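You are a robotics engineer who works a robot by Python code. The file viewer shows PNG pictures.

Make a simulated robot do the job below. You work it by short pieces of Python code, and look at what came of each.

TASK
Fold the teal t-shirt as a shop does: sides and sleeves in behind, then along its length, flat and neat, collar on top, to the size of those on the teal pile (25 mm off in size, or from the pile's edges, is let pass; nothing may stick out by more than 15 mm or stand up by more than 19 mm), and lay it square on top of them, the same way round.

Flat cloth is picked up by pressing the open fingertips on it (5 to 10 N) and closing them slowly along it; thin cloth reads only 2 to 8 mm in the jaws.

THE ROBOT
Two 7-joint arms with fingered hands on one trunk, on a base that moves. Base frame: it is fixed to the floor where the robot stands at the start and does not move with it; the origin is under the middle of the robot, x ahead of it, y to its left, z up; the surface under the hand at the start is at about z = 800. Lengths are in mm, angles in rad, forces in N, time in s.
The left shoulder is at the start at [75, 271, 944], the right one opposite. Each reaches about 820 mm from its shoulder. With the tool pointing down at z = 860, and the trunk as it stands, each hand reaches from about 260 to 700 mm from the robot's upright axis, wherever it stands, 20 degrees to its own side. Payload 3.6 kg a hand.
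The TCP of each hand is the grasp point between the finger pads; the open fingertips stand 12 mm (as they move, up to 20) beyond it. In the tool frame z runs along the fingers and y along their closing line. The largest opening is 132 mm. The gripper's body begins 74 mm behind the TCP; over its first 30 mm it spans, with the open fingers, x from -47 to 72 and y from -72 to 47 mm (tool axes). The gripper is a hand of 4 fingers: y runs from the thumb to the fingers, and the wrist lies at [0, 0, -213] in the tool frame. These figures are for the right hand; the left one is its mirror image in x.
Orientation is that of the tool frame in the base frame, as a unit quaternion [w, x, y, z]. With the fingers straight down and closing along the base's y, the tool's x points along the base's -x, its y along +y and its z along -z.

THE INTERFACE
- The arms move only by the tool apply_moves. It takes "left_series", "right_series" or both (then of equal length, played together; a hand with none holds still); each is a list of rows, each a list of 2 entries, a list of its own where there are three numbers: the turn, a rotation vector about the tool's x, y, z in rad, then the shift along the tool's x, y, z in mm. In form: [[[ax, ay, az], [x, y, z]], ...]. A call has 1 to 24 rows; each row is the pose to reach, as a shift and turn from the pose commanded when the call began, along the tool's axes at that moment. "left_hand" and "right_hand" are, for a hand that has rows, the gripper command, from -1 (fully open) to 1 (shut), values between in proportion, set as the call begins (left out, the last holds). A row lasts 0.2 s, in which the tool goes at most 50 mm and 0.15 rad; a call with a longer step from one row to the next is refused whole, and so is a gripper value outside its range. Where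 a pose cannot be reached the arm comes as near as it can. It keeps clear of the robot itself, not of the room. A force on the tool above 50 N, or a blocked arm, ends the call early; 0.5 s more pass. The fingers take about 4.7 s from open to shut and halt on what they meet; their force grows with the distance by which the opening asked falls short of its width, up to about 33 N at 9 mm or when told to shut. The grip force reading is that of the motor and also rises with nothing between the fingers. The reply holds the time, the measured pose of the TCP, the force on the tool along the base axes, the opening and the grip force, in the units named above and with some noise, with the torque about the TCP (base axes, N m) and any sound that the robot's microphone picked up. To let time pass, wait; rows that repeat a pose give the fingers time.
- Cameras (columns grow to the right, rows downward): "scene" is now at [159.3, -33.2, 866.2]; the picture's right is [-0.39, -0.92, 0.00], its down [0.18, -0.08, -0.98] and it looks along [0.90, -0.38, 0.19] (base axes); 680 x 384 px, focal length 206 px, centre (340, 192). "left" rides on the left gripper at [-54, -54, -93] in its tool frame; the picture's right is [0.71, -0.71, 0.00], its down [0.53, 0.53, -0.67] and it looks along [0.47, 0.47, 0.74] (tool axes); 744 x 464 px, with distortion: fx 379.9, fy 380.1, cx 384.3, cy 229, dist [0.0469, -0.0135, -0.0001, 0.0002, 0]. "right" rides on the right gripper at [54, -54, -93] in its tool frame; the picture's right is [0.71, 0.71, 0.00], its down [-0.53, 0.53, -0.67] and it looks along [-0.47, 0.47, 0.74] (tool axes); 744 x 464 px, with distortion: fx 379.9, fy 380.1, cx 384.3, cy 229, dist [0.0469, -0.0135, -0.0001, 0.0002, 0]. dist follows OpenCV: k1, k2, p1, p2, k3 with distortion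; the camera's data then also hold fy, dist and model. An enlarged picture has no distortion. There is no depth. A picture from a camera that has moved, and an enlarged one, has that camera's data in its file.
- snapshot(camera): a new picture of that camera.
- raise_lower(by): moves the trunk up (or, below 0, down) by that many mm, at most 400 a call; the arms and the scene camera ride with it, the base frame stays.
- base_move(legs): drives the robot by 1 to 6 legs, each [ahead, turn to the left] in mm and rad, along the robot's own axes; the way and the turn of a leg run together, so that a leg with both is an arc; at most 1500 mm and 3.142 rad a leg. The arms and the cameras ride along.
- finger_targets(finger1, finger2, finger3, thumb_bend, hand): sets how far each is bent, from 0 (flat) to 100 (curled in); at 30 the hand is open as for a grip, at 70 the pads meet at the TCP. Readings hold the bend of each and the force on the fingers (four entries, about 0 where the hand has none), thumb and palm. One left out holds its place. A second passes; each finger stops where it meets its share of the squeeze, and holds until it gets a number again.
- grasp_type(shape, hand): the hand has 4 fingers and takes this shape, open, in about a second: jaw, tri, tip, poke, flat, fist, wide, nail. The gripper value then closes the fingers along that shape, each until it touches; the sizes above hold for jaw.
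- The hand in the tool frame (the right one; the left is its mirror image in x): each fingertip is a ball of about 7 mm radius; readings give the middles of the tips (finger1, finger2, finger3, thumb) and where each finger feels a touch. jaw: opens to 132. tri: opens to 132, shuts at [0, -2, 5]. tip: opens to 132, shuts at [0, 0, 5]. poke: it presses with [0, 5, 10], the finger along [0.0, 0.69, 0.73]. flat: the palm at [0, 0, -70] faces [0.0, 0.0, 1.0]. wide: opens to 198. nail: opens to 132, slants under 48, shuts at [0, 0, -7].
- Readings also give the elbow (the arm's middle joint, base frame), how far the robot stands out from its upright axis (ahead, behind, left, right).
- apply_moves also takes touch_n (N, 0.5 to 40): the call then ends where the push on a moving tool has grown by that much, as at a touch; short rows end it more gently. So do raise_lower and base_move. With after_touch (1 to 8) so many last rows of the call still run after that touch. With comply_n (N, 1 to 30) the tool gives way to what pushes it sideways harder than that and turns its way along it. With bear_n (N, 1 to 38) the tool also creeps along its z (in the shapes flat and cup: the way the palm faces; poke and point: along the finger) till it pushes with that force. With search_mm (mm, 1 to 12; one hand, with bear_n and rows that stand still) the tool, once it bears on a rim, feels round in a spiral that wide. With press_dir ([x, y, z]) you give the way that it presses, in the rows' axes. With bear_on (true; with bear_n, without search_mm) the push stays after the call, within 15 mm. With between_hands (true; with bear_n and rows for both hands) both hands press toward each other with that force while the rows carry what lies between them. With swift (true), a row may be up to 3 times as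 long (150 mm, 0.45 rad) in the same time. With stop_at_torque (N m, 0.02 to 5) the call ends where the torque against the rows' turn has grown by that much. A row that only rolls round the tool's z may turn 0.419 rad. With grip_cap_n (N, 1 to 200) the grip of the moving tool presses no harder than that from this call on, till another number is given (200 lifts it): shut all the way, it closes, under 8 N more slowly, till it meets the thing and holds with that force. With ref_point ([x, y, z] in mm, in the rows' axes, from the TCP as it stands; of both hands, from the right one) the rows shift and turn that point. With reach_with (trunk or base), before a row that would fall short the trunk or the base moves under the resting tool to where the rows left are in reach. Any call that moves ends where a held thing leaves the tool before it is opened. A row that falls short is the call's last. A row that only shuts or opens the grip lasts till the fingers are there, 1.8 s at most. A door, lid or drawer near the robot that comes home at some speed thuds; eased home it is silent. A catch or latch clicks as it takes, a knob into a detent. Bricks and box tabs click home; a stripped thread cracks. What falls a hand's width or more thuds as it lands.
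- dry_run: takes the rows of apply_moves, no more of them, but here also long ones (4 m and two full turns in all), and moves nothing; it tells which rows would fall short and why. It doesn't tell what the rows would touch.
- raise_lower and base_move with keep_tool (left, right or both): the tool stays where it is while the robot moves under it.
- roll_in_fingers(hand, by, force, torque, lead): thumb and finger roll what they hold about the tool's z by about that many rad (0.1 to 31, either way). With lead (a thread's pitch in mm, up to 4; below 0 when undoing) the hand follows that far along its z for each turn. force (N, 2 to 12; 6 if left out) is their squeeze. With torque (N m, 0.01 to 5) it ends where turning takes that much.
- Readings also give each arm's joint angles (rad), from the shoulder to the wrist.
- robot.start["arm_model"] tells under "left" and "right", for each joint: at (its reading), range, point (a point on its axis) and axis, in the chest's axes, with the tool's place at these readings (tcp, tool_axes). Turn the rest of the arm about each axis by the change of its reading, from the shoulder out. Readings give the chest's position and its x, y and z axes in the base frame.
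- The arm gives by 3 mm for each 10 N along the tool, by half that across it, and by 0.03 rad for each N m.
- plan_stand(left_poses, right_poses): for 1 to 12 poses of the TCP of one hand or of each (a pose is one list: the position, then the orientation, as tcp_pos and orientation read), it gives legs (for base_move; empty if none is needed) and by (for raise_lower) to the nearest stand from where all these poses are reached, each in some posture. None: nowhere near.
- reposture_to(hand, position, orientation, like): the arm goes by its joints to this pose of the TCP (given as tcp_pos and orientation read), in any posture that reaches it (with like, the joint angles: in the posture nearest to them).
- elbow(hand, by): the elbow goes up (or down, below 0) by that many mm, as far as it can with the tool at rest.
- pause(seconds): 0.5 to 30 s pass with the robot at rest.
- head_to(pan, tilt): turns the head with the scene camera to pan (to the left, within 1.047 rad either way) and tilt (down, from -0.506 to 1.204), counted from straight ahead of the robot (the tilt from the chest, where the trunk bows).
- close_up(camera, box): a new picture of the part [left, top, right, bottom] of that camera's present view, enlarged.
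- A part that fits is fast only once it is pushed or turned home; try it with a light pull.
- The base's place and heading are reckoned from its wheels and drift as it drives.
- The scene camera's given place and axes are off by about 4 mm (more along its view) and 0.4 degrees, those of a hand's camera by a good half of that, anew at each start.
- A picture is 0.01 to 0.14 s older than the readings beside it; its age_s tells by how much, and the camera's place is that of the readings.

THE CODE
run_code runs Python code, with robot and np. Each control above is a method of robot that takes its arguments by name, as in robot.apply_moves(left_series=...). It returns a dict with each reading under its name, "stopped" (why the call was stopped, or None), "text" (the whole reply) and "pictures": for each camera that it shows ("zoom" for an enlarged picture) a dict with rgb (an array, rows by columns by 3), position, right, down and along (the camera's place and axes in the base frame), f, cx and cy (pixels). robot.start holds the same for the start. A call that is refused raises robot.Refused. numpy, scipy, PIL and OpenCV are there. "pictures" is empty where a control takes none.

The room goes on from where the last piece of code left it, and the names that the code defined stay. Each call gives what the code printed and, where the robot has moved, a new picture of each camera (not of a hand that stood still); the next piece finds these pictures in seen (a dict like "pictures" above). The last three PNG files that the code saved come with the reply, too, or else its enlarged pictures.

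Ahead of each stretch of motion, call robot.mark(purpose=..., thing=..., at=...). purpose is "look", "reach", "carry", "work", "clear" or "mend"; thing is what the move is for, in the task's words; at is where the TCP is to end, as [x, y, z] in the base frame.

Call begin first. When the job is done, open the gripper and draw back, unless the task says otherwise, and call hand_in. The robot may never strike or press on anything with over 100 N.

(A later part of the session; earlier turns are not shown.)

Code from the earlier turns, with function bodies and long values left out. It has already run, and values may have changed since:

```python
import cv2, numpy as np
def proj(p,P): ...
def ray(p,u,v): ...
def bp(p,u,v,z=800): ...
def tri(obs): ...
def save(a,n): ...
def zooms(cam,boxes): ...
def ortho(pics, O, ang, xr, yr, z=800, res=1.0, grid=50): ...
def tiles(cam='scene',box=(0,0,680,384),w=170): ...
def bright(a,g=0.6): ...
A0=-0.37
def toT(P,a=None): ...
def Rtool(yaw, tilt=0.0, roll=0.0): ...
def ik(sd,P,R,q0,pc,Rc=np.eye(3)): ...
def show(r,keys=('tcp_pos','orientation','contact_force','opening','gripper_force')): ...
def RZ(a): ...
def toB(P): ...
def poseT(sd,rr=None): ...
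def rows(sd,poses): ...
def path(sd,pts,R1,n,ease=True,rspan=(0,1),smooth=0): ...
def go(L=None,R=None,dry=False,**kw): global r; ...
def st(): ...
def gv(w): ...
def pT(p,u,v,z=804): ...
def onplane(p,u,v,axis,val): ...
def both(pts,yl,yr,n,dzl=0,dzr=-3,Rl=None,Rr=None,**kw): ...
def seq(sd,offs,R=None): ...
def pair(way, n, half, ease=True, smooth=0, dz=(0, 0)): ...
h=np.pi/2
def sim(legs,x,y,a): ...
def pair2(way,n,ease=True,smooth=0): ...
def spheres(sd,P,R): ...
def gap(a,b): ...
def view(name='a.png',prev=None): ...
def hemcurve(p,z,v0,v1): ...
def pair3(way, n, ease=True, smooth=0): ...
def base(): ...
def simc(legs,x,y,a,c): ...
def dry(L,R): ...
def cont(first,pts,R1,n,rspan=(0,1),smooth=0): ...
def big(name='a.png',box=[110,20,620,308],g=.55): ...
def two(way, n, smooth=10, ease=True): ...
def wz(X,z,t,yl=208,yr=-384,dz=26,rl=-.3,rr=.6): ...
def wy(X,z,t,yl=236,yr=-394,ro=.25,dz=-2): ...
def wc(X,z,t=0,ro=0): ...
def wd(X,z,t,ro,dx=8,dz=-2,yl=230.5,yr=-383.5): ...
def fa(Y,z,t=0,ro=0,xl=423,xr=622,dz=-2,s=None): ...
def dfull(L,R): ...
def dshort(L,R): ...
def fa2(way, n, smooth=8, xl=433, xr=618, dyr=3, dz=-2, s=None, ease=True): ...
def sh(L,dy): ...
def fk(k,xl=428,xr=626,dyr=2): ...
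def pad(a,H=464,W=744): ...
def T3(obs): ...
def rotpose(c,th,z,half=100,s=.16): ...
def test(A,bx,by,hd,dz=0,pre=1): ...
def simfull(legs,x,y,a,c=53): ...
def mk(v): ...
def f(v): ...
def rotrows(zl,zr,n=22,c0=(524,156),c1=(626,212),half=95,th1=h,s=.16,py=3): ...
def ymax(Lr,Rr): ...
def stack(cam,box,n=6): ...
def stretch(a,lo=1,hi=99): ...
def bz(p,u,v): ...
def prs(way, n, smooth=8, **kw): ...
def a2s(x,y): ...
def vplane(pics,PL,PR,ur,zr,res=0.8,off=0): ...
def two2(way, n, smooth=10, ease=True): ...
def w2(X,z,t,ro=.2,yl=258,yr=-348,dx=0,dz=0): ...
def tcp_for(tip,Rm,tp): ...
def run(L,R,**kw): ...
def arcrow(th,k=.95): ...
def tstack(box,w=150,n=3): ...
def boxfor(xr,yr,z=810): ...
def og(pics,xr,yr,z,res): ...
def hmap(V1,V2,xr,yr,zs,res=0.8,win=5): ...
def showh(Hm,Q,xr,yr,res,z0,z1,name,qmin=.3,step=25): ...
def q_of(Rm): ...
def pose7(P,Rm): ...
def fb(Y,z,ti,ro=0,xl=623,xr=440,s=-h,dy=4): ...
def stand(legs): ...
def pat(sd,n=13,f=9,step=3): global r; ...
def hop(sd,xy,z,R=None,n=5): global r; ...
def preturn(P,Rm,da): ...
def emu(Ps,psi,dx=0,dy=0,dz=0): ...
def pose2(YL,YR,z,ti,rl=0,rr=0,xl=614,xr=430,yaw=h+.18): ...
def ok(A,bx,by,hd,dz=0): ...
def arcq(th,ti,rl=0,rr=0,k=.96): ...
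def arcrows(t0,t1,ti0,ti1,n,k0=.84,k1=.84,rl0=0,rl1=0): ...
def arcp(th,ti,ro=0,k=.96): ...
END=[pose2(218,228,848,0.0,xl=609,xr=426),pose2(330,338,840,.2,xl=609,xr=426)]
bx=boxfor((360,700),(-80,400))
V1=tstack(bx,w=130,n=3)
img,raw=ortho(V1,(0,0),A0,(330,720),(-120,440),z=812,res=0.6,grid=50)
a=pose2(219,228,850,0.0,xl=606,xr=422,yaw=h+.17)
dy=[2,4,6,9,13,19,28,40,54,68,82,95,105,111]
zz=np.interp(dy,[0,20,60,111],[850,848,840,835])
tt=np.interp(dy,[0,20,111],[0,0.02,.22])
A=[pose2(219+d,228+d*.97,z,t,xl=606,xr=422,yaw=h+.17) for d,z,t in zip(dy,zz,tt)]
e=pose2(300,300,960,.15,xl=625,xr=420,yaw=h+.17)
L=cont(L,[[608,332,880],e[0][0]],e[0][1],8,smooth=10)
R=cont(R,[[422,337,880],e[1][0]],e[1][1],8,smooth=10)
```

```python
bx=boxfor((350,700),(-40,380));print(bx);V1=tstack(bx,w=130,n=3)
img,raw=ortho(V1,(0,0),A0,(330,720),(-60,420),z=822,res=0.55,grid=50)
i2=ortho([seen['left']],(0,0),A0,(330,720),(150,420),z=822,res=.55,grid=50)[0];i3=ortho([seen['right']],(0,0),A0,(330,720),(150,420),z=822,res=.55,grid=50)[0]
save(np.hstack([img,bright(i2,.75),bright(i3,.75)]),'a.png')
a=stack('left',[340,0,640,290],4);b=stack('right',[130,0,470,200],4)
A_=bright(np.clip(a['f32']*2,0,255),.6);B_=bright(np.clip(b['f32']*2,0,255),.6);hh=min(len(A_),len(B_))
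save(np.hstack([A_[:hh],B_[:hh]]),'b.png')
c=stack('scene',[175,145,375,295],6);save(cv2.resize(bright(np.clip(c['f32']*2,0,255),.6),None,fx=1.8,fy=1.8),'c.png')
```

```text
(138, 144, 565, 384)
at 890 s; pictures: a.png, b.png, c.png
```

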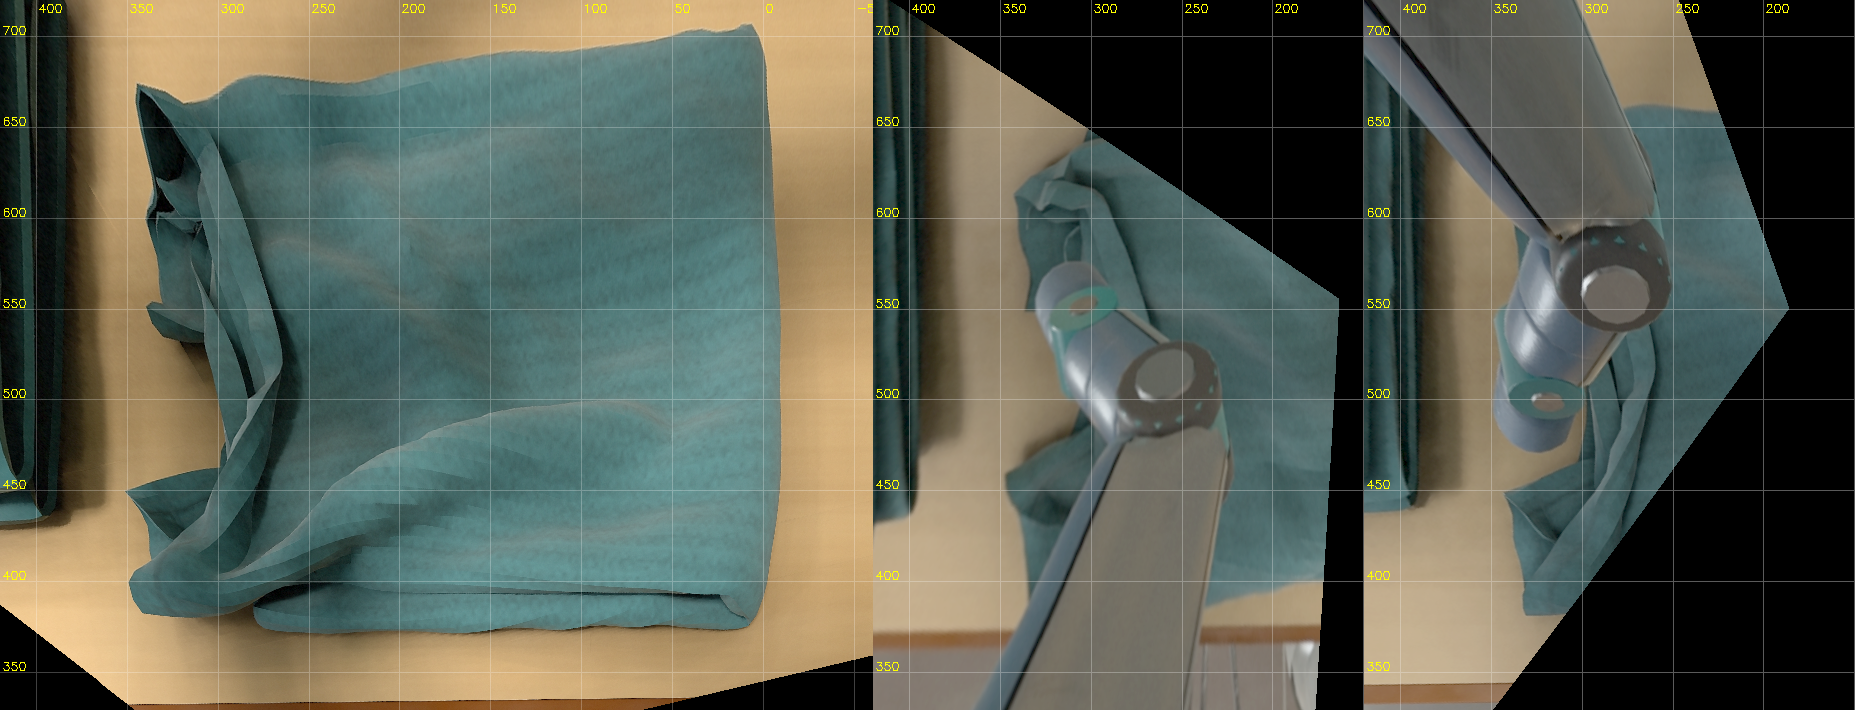

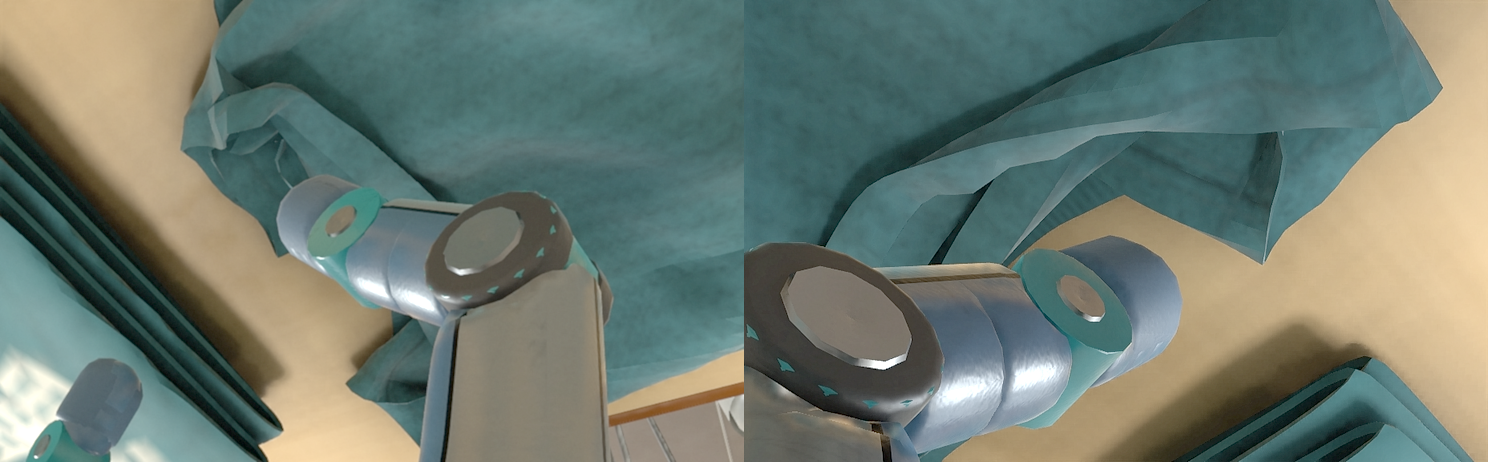

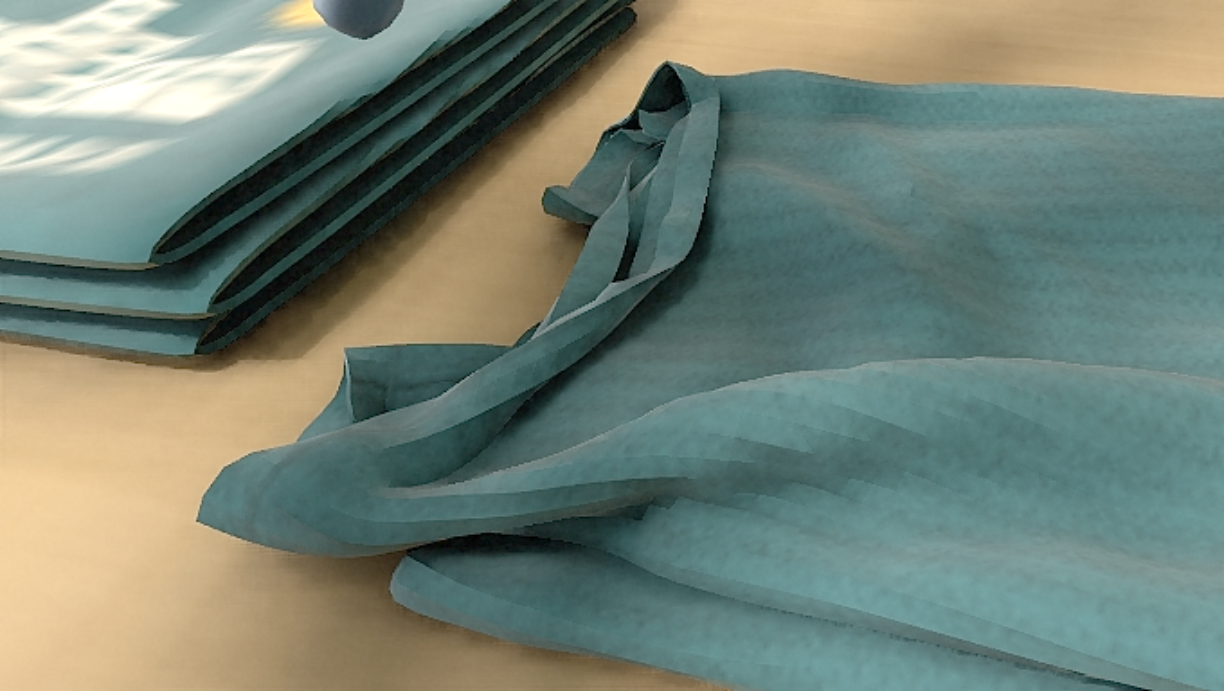

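```python
robot.mark(purpose='work',thing='teal t-shirt (sweep the curled hem flat)',at=toB([520,355,846]).round().tolist())
Rs=Rtool(h,.65)
th=Rs@np.array([0,-37,5.]);print(th)
def tcp_for(tip): return np.array(tip,float)-th+[0,0,7]
P0=tcp_for([522,240,812])
R=path('right',[[425,150,1000],[470,-130,990]],Rtool(h-.5,0),16,smooth=40)
L=path('left',[[620,290,962],[560,262,930],P0+[0,-2,40]],Rs,16,smooth=20,rspan=(.2,1))
print(P0,min(gap(p,q) for p,q in zip(L,R)),dshort(L,R))
run(L,R,left_hand=gv(60),right_hand=-1)
z1=big('b.png',[170,90,520,320],.55)
```

```text
[-1.61831983e-15 -2.64291685e+01 -2.63723160e+01]
[522.         266.42916852 845.372316  ] 27.5 every row is in reach
t 893.8 stopped None chest [137.1, 36.7, 1141.6]
  left [521.5 264.5 885.8] z [-0.    0.61 -0.8 ] y [-0.    0.8   0.61] F [1.  0.3 0.5] open 58.9 grip 0.1 ff [0.0, 0.0, 0.0, 0.1, 0.0, 0.0]
  right [ 471.4 -129.3  990.2] z [ 0. -0. -1.] y [ 0.48  0.88 -0.  ] F [-0.   0.6 -0.4] open 131.3 grip 0.1 ff [0.0, 0.0, 0.0, 0.0, 0.0, 0.0]
  > left joints allow a turn about the tool's z of: [2.618, -3.316]
  > right joints allow a turn about the tool's z of: [2.618, -3.491]
  > stops so far: 1
at 894 s; pictures: scene, right, left, b.png
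```

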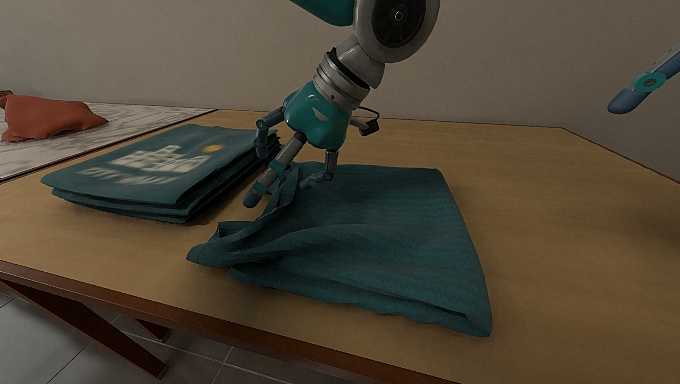

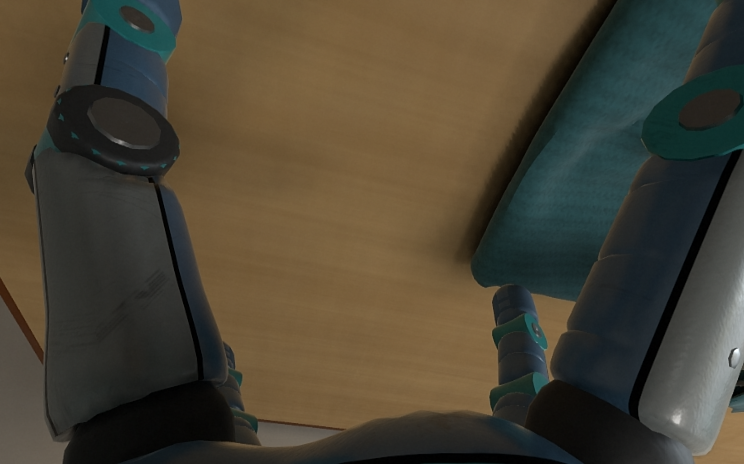

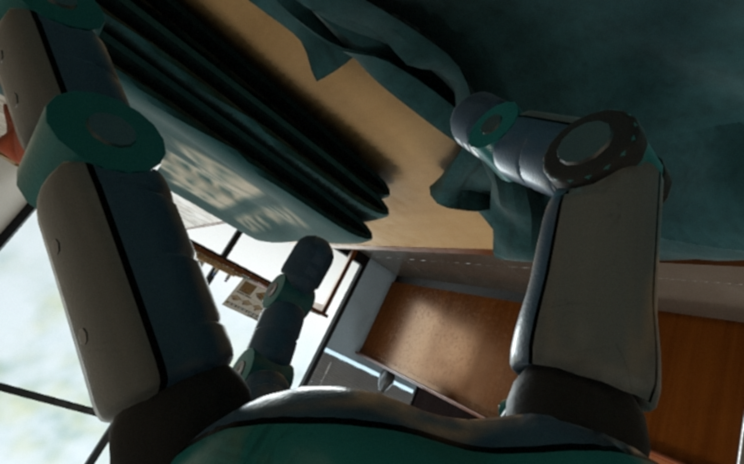

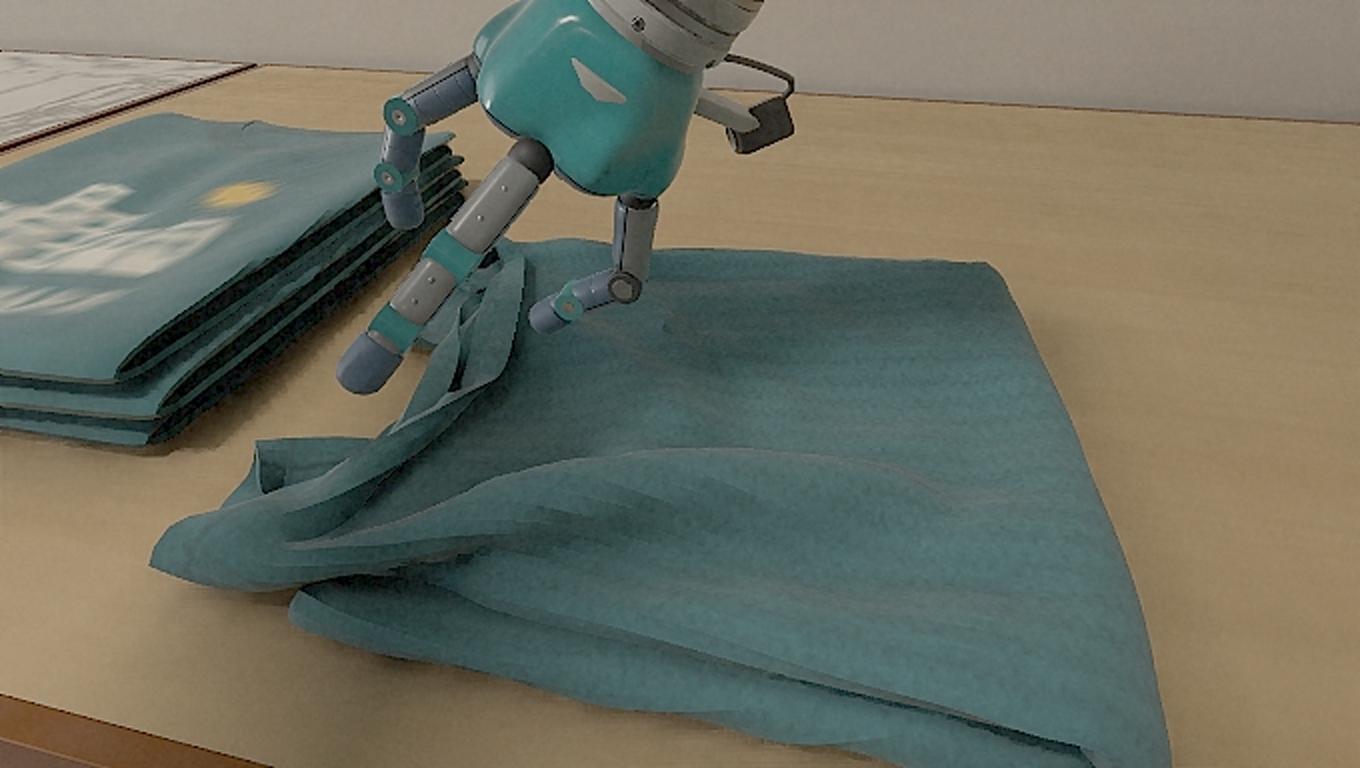

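```python
zs=robot.close_up(camera='scene',box=[440,140,520,190])['pictures']['zoom'];pr=seen['right'];ps=seen['scene']
print('far fold corner',T3([(ps,440,169),(pr,474,270)]))
Rs=Rtool(h,.45);th=Rs@np.array([0,-37,5.])
P0=tcp_for([521,241,814]);P1=tcp_for([520,334,812])
L=path('left',[P0+[0,-3,12],P0+[0,3,0],P1],Rs,16,smooth=5,rspan=(0,.28))
L=cont(L,[P1+[0,4,35],[560,300,960]],Rtool(h,.15),8,smooth=12)
run(L,None)
z1=big('b.png',[170,90,520,320],.55)
```

```text
far fold corner (array([643.2,  12.9, 843.5]), array([8.6, 8.6]))
t 899.1 stopped None chest [137.1, 36.7, 1141.6]
  left [560.  300.  959.4] z [ 0.    0.15 -0.99] y [0.01 0.99 0.15] F [ 0.6 -0.3  0.4] open 60.1 grip 0.0 ff [0.1, 0.1, 0.0, 0.1, 0.0, 0.0]
  right [ 471.4 -129.2  990.2] z [ 0. -0. -1.] y [ 0.48  0.88 -0.  ] F [ 0.   0.4 -0.3] open 131.3 grip 0.0 ff [0.0, 0.0, 0.1, 0.1, 0.1, 0.0]
  > left joints allow a turn about the tool's z of: [2.269, -3.665]
  > stops so far: 1
at 899 s; pictures: scene, left, b.png
```

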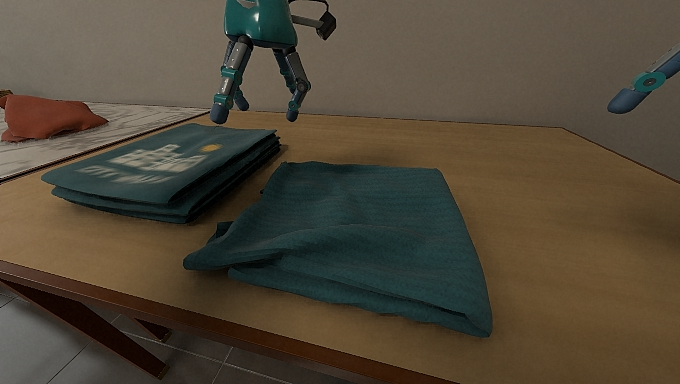

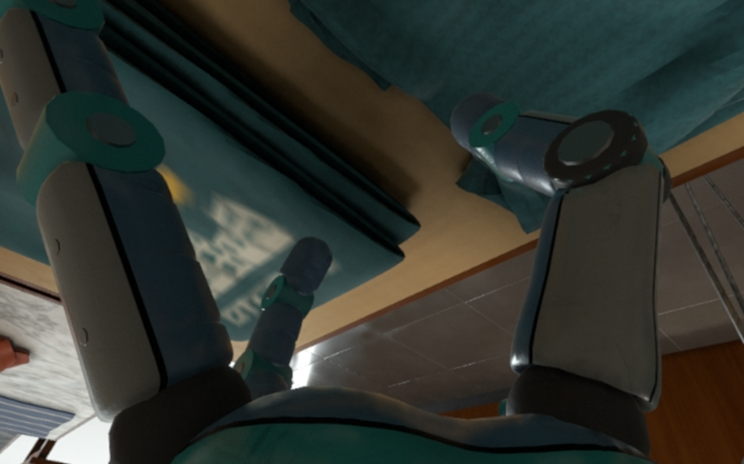

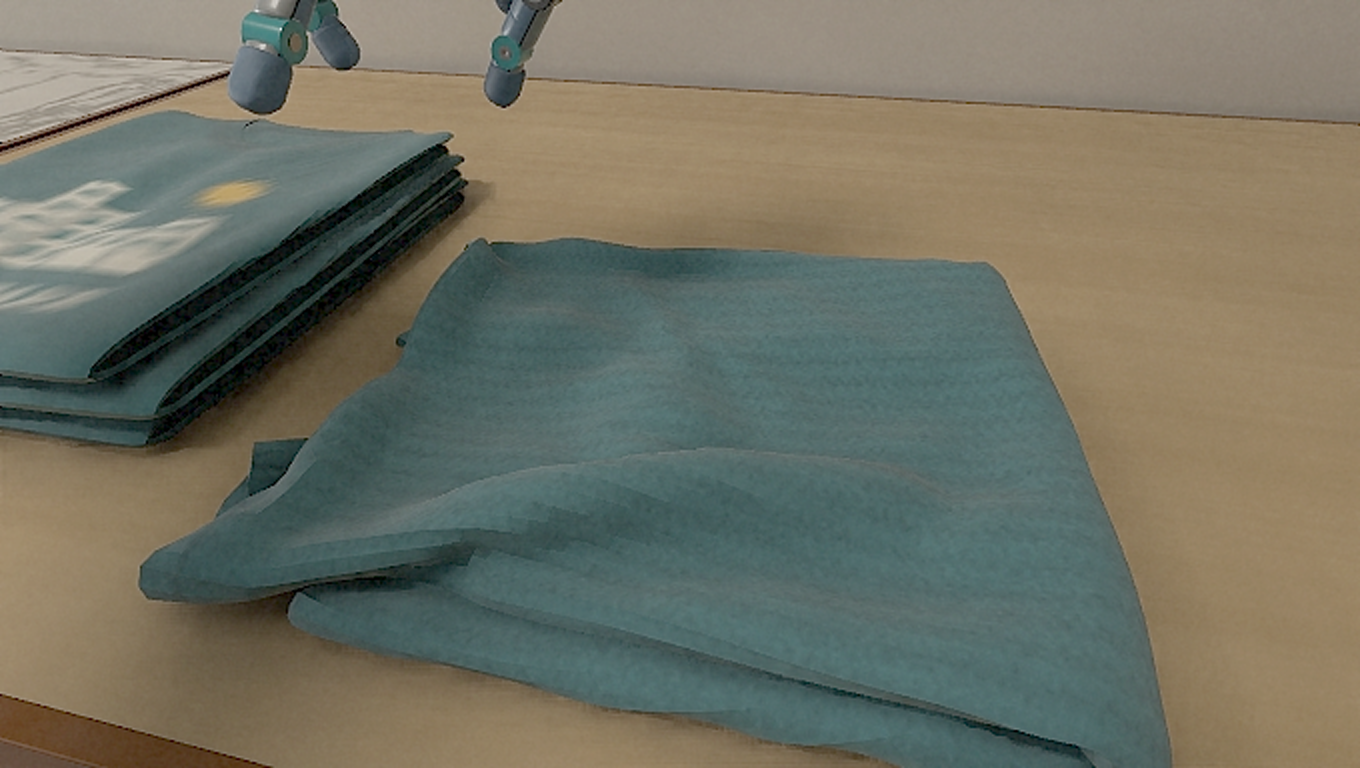

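```python
p0=ps;p1=seen['scene']
def crop(p,b,f=5): 
    return cv2.resize(bright(np.clip(p['rgb'][b[1]:b[3],b[0]:b[2]]*1.6,0,255),.6),None,fx=f,fy=f,interpolation=cv2.INTER_CUBIC)
b_=(30,110,300,235)
save(np.vstack([crop(p0,b_),crop(p1,b_)]),'a.png')
o0=ortho([p0],(0,0),A0,(400,830),(350,720),z=855,res=.6,grid=50)[0];o1=ortho([p1],(0,0),A0,(400,830),(350,720),z=855,res=.6,grid=50)[0]
save(bright(np.hstack([o0,o1]),.7),'b.png')
```

```text
at 899 s; pictures: a.png, b.png
```

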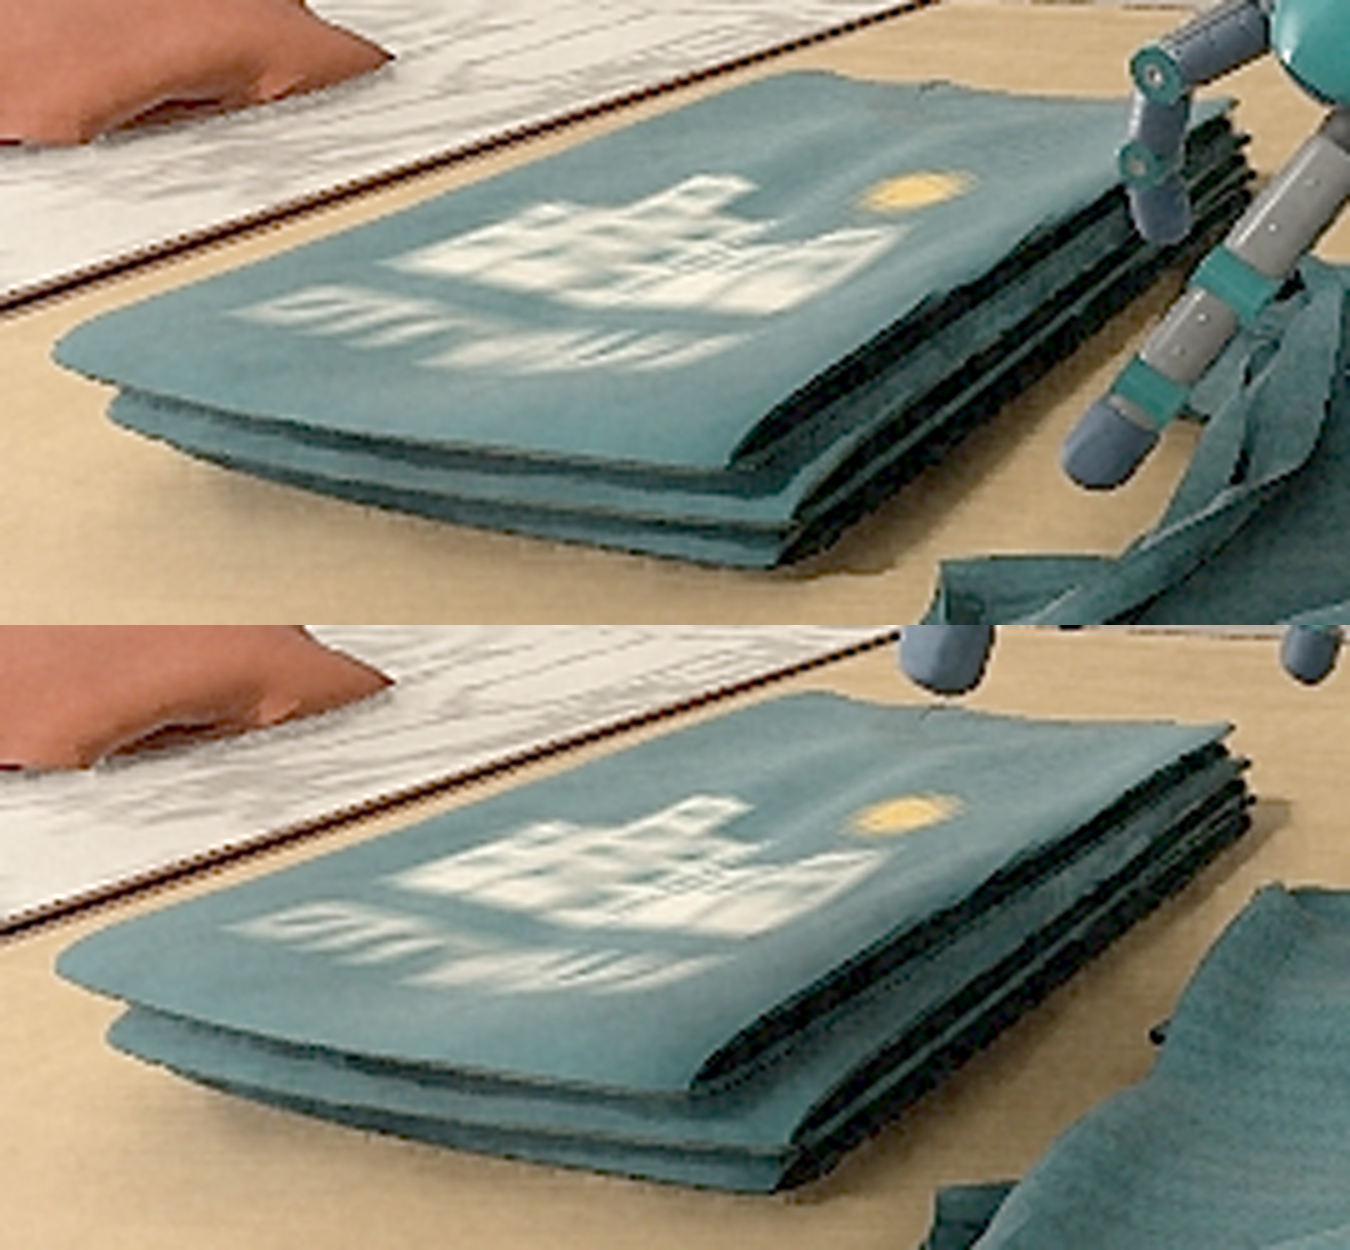

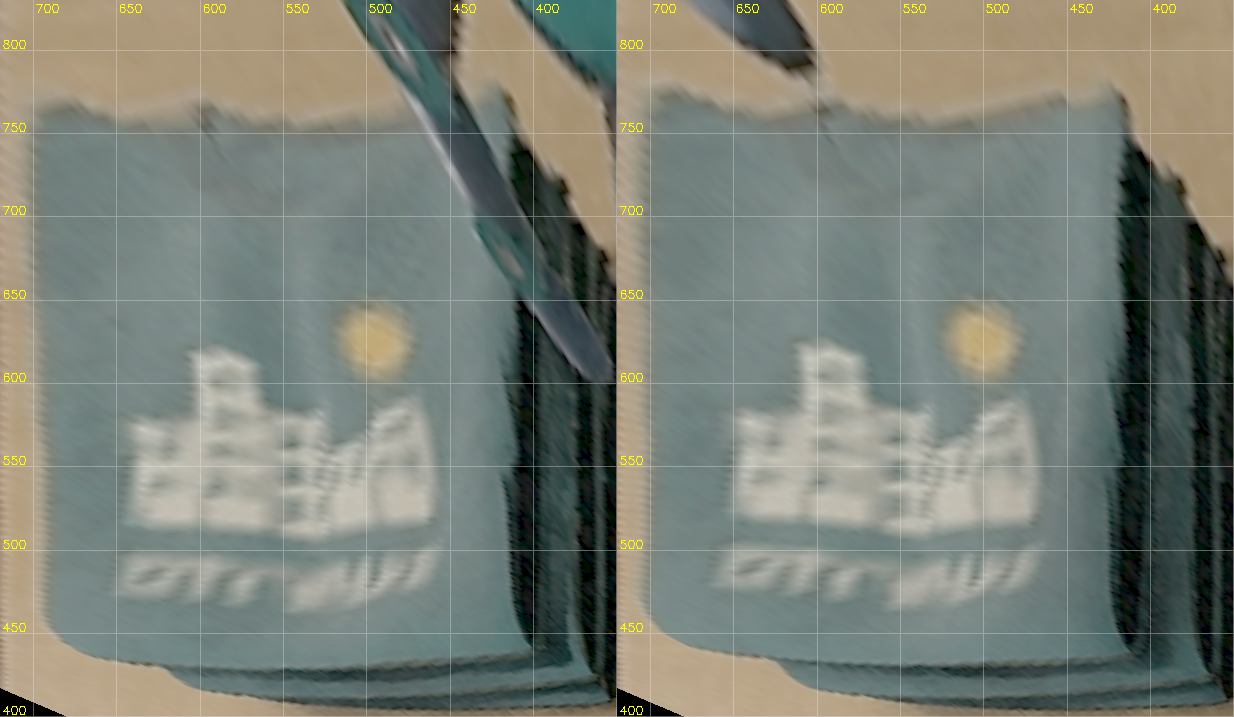

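```python
bx=boxfor((350,700),(-40,380));V1=tstack(bx,w=140,n=3)
robot.mark(purpose='look',thing='teal t-shirt (measure the folded pack)',at=toB([560,300,1110]).round().tolist())
r=robot.raise_lower(by=150);st()
r2=robot.head_to(pan=-0.1,tilt=0.95)
bx=boxfor((350,700),(-40,380));V2=tstack(bx,w=110,n=3)
xr=(350,710);yr=(-50,380)
Hm,Q=hmap(V2,V1,xr,yr,np.arange(794,870,1.5))
showh(Hm,Q,xr,yr,.8,800,860,'a.png')
save(ortho(V2,(0,0),A0,(330,720),(-60,420),z=825,res=0.55,grid=50)[0],'b.png')
```

```text
t 901.4 stopped None chest [131.7, 37.1, 1287.4]
  left [ 560.4  300.4 1109.3] z [ 0.    0.15 -0.99] y [0.01 0.99 0.15] F [ 0.2 -0.2  0.5] open 60.1 grip 0.0 ff [0.1, 0.0, 0.1, 0.0, 0.0, 0.1]
  right [ 472.  -129.  1138.9] z [ 0. -0. -1.] y [ 0.47  0.88 -0.  ] F [ 0.1  0.4 -0.6] open 131.3 grip 0.1 ff [0.0, 0.0, 0.0, 0.1, 0.0, 0.0]
  > stops so far: 1
at 903 s; pictures: scene, right, left, a.png, b.png
```

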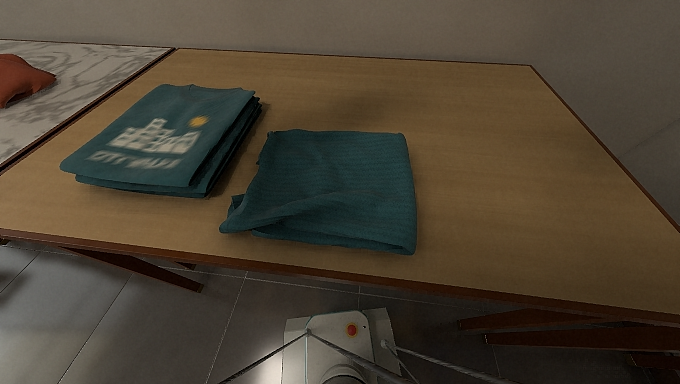

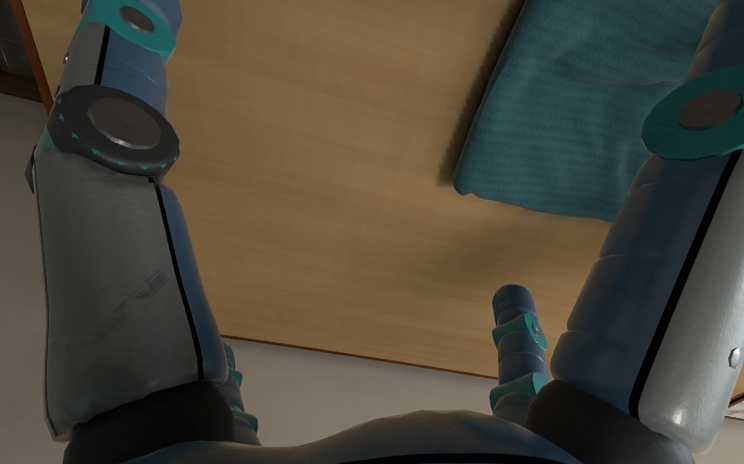

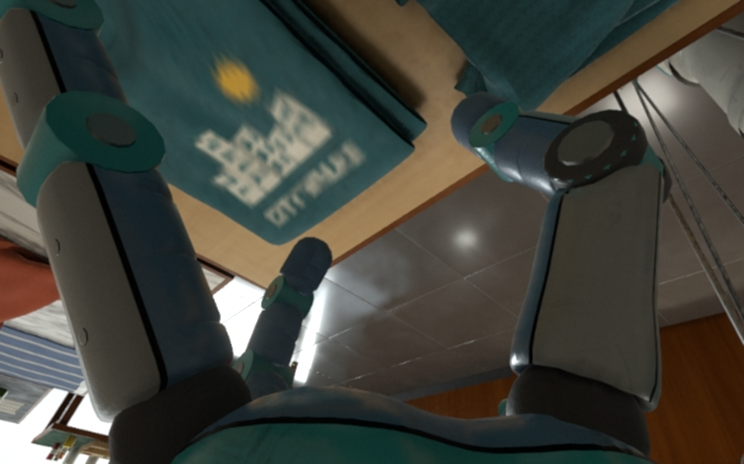

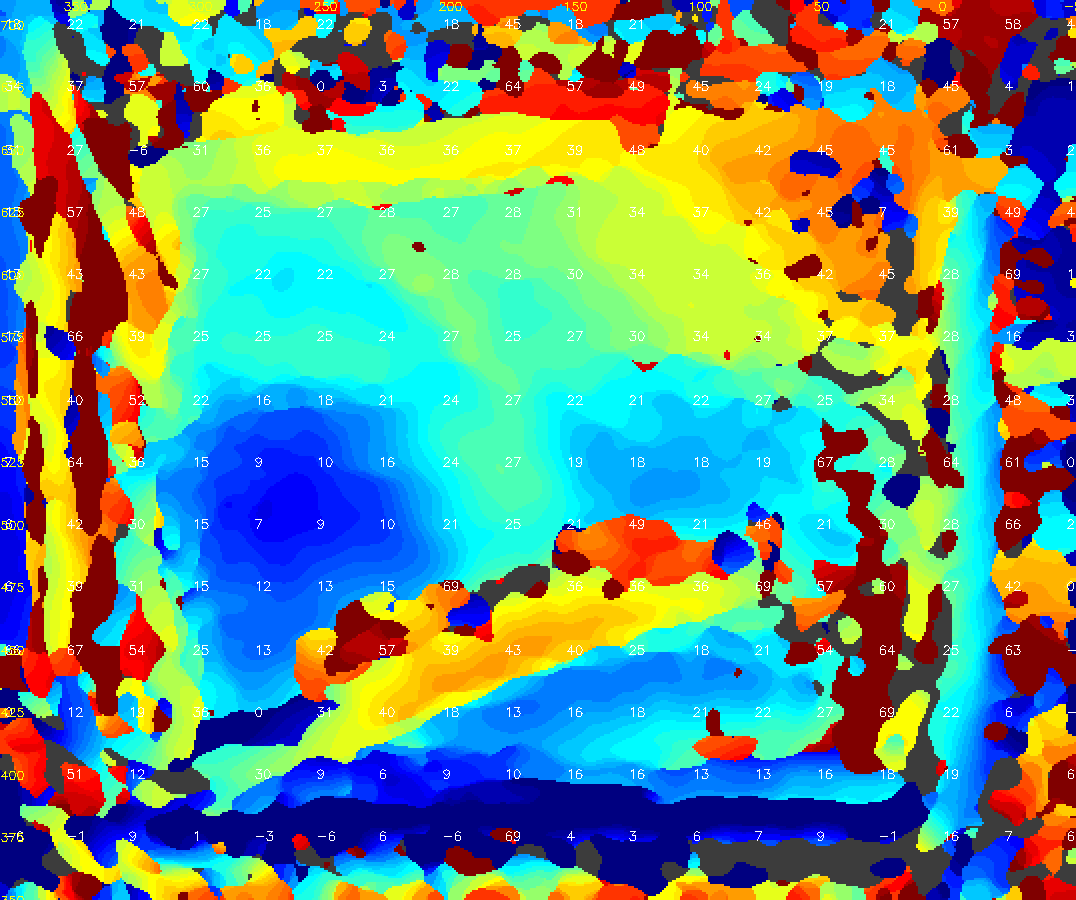

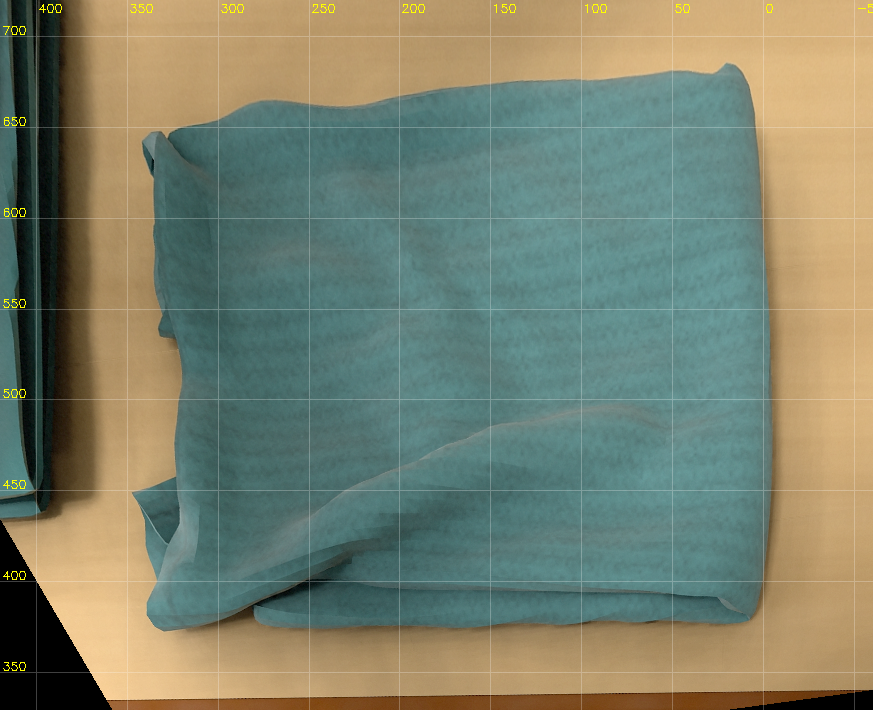

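```python
print(r['right_fingertips'], r['right_opening'])
c0=np.array([520,165.]);c1=np.array([482,95.])
oL=np.array([625,172.])-c0;oR=np.array([467,132.])-c0
def turnrows(zl,zr,n=24,th1=h-.0):
    v=np.minimum(1,np.minimum(np.arange(1,n+1),np.arange(n,0,-1))/3.);t=np.cumsum(v)/v.sum()
    L=[];R=[]
    for u in t:
        th=th1*min(1,u/.88)
        c=np.array([c0[0]+14*np.sin(np.pi*min(1,u/.7))+(c1[0]-c0[0])*np.clip((u-.55)/.45,0,1)**1.3,c0[1]+(c1[1]-c0[1])*(1-(1-u)**2)])
        M=RZ(th)[:2,:2]
        L.append((np.r_[c+M@oL,zl],Rtool(th)));R.append((np.r_[c+M@oR,zr],Rtool(th)))
    return L,R
La=path('left',[[600,240,1020],[625,172,900],[625,172,862]],Rtool(0),22,smooth=30,rspan=(0,.85))
Ra=path('right',[[470,20,1000],[467,132,900],[467,132,862]],Rtool(0),22,smooth=30,rspan=(0,.8))
print(min(gap(p,q) for p,q in zip(La,Ra)),dshort(La,Ra))
Lt,Rt_=turnrows(828,826)
print(Lt[-1][0],Rt_[-1][0],dshort(La[-1:]+Lt[1::2],Ra[-1:]+Rt_[1::2]))
for dz in (-60,-130): print(dz,test(list(zip(La[-1:]+Lt[1::2],Ra[-1:]+Rt_[1::2])),*base(),dz))
```

```text
[[96.0, -0.4, -9.0], [-0.6, 72.5, 5.5], [-95.9, -0.4, -9.5], [-0.5, -72.9, 4.3]] 131.3
26.9 left row 19, 20, 21, 22   would meet the robot's body short by 16.0 mm and 0.017 rad
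[475. 200. 828.] [515.  42. 826.] left row 1, 2, 3, 4, 5, 6, 7  row 1: the arm is stretched short by 28.0 mm and 0.157 rad
-60 left row 2, 3, 4, 5   would meet the robot's body short by 35.0 mm and 0.07 rad
-130 every row is in reach
at 903 s; pictures: scene
```

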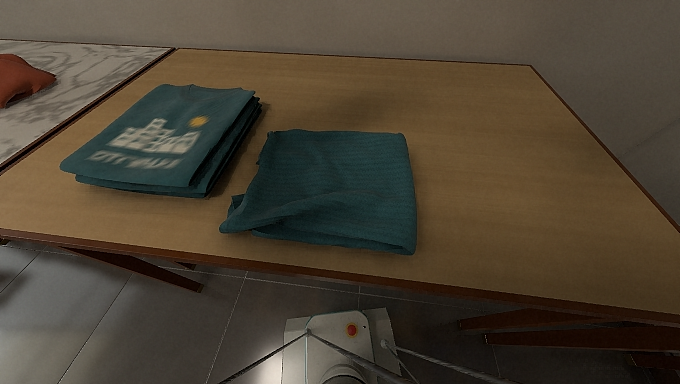

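```python
c0=np.array([520,165.]);c1=np.array([482,100.])
oL=np.array([531,262.])-c0;oR=np.array([512,56.])-c0
Lt,Rt_=turnrows(826,828)
print(Lt[-1][0],Rt_[-1][0],min(gap(p,q) for p,q in zip(Lt,Rt_)))
b=base()
A=list(zip(Lt[::3]+Lt[-1:],Rt_[::3]+Rt_[-1:]))
for back in (0,50,100):
    tr=simfull([[-back,0]],*b)[-1]
    for dz in (0,-60,-130): print(back,dz,test(A,*tr,dz)[:200])
```

```text
[385. 111. 826.] [591.  92. 828.] 35.7
0 0 every row is in reach
0 -60 every row is in reach
0 -130 every row is in reach
50 0 every row is in reach
50 -60 every row is in reach
50 -130 every row is in reach
100 0 left row 1  row 1: the arm is stretched short by 9.0 mm and 0.052 rad | right row 5, 6, 7, 8, 9  row 5: the arm is stretched short by 14.0 mm and 0.175 rad
100 -60 every row is in reach
100 -130 every row is in reach
at 903 s; pictures: scene
```

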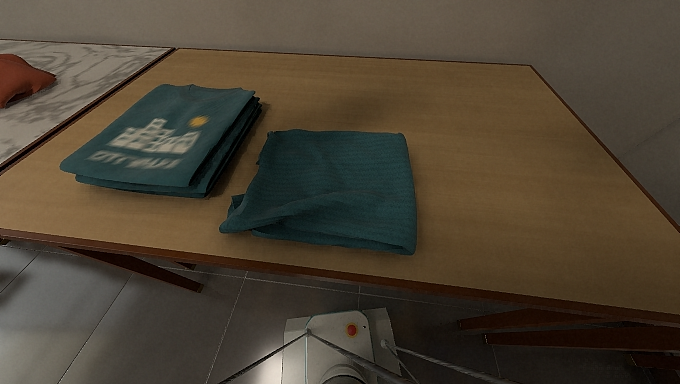

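```python
robot.mark(purpose='reach',thing='teal t-shirt (to turn the folded pack)',at=toB([520,160,828]).round().tolist())
La=path('left',[[540,275,960],[531,262,890],[531,262,846]],Rtool(0),18,smooth=30,rspan=(0,.85))
Ra=path('right',[[505,30,980],[512,56,900],[512,56,846]],Rtool(0),18,smooth=30,rspan=(0,.8))
print(min(gap(p,q) for p,q in zip(La,Ra)))
run(La,Ra,left_hand=-1)
go(seq('left',[[0,0,-3*i] for i in range(1,10)]),seq('right',[[0,0,-3*i] for i in range(1,10)]),touch_n=3.5)
z1=big('b.png',[170,60,500,290],.55)
```

```text
35.6
t 906.6 stopped None chest [131.4, 37.3, 1287.5]
  left [530.9 260.6 846.7] z [-0. -0. -1.] y [ 1.    0.01 -0.  ] F [ 0.7 -0.2  0.1] open 130.3 grip 0.1 ff [0.0, 0.1, 0.0, 0.0, 0.1, 0.1]
  right [511.2  57.1 847.2] z [-0.    0.01 -1.  ] y [ 1.  0. -0.] F [ 0.1  0.5 -0.4] open 131.3 grip 0.1 ff [0.1, 0.0, 0.1, 0.0, 0.0, 0.0]
  > left joints allow a turn about the tool's z of: [0.698, -5.585]
  > right joints allow a turn about the tool's z of: [2.269, -4.712]
  > stops so far: 1
t 909.0 stopped None chest [131.1, 37.4, 1287.6]
  left [531.2 260.4 820.9] z [ 0. -0. -1.] y [1.   0.01 0.  ] F [-0.2 -0.7  2.6] open 130.8 grip 0.1 ff [0.1, 0.1, 0.0, 0.1, 0.1, 0.0]
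  right [511.3  56.8 821.6] z [-0.    0.01 -1.  ] y [ 1.  0. -0.] F [0.2 0.2 0.8] open 131.3 grip 0.2 ff [0.1, 0.0, 0.0, 0.0, 0.1, 0.0]
  > left joints allow a turn about the tool's z of: [0.698, -5.76]
  > right joints allow a turn about the tool's z of: [2.269, -4.712]
  > stops so far: 1
at 909 s; pictures: scene, right, left, b.png
```

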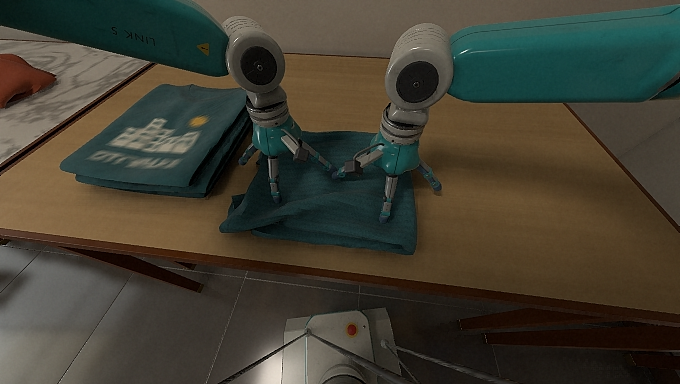

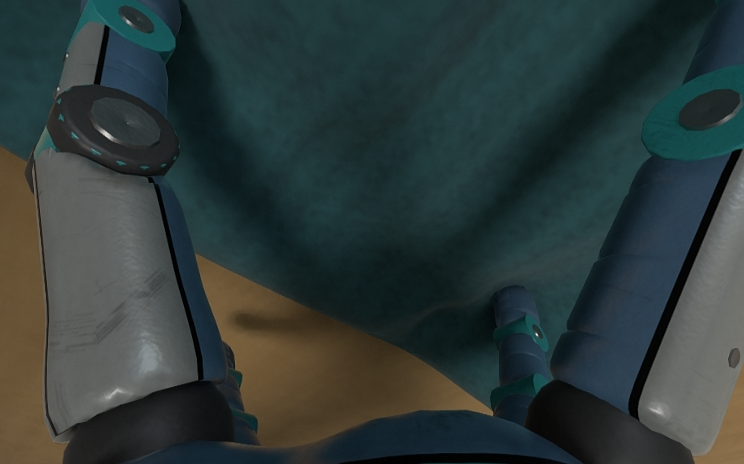

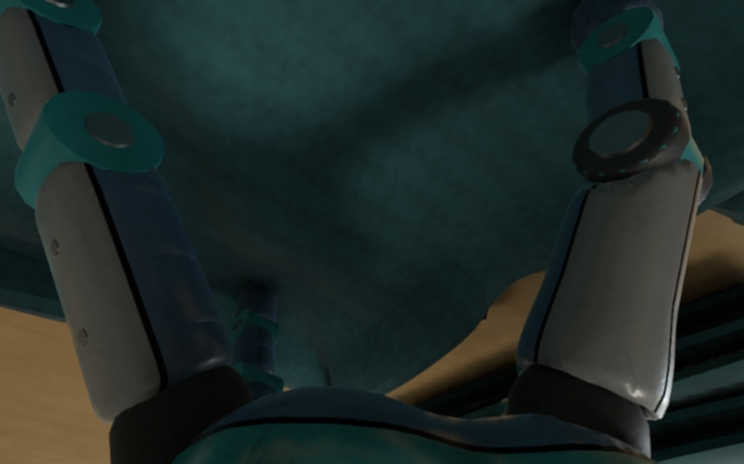

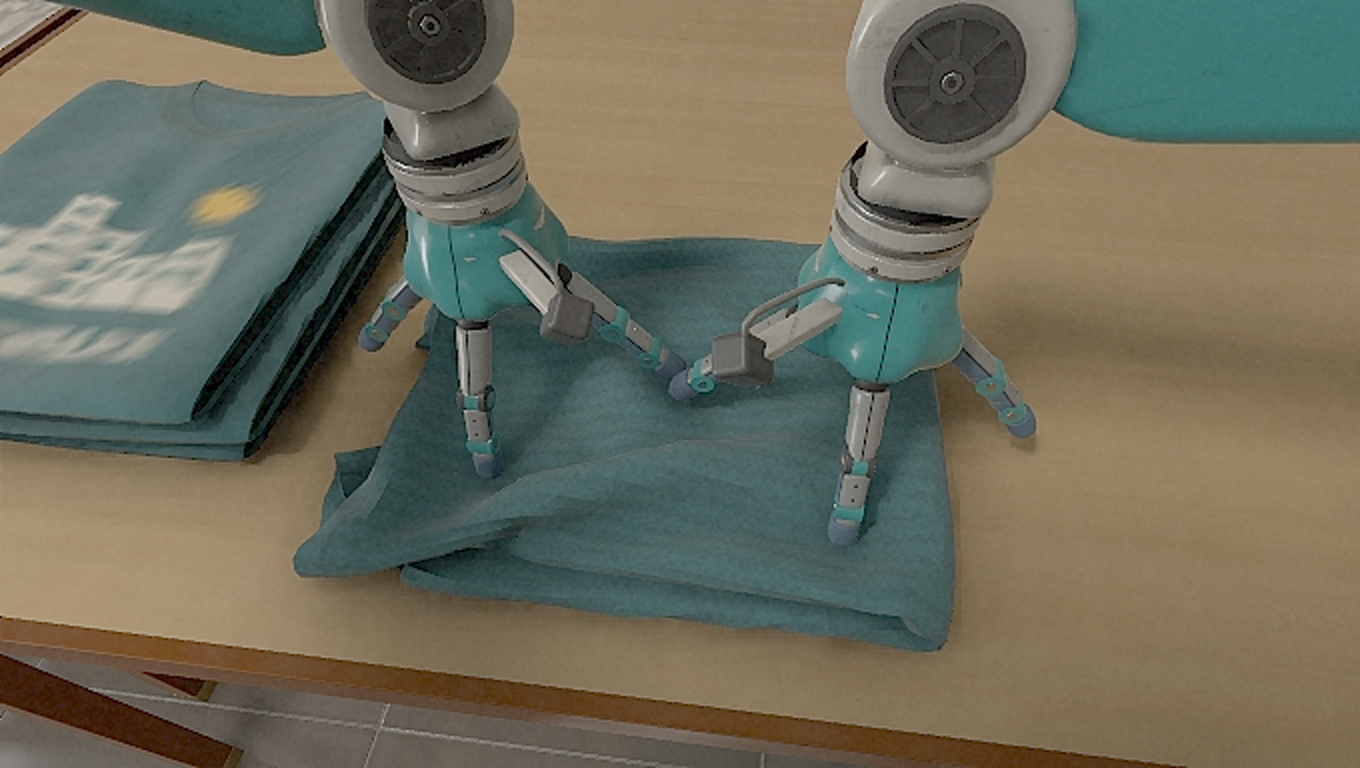

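```python
robot.mark(purpose='work',thing='teal t-shirt (turn the folded pack, open end to the table edge)',at=toB([488,100,821]).round().tolist())
oL=poseT('left')[0][:2]-c0;oR=poseT('right')[0][:2]-c0
Lt,Rt_=turnrows(821,821,n=34,th1=1.55)
Ls=seq('left',[[0,0,0]]*3)+Lt[:16];Rs_=seq('right',[[0,0,0]]*3)+Rt_[:16]
run(Ls,Rs_,bear_n=5)
print(r['left_torque'],r['right_torque'])
z1=big('b.png',[170,60,500,290],.55)
```

```text
t 913.6 stopped None chest [130.8, 37.5, 1287.5]
  left [470.8 191.9 818.8] z [ 0.    0.01 -1.  ] y [0.68 0.73 0.01] F [1.8 0.5 4.5] open 129.5 grip 0.1 ff [0.0, 0.0, 0.1, 0.1, 0.1, 0.0]
  right [605.5  38.4 817.8] z [-0.  0. -1.] y [ 0.68  0.73 -0.  ] F [-1.  -0.3  4.9] open 131.7 grip 0.1 ff [0.0, 0.0, 0.1, 0.0, 0.0, 0.1]
  > left joints allow a turn about the tool's z of: [1.92, -4.712]
  > right joints allow a turn about the tool's z of: [3.316, -3.316]
  > stops so far: 1
[0.12, -0.11, -0.05] [-0.06, 0.0, -0.11]
at 914 s; pictures: scene, right, left, b.png
```

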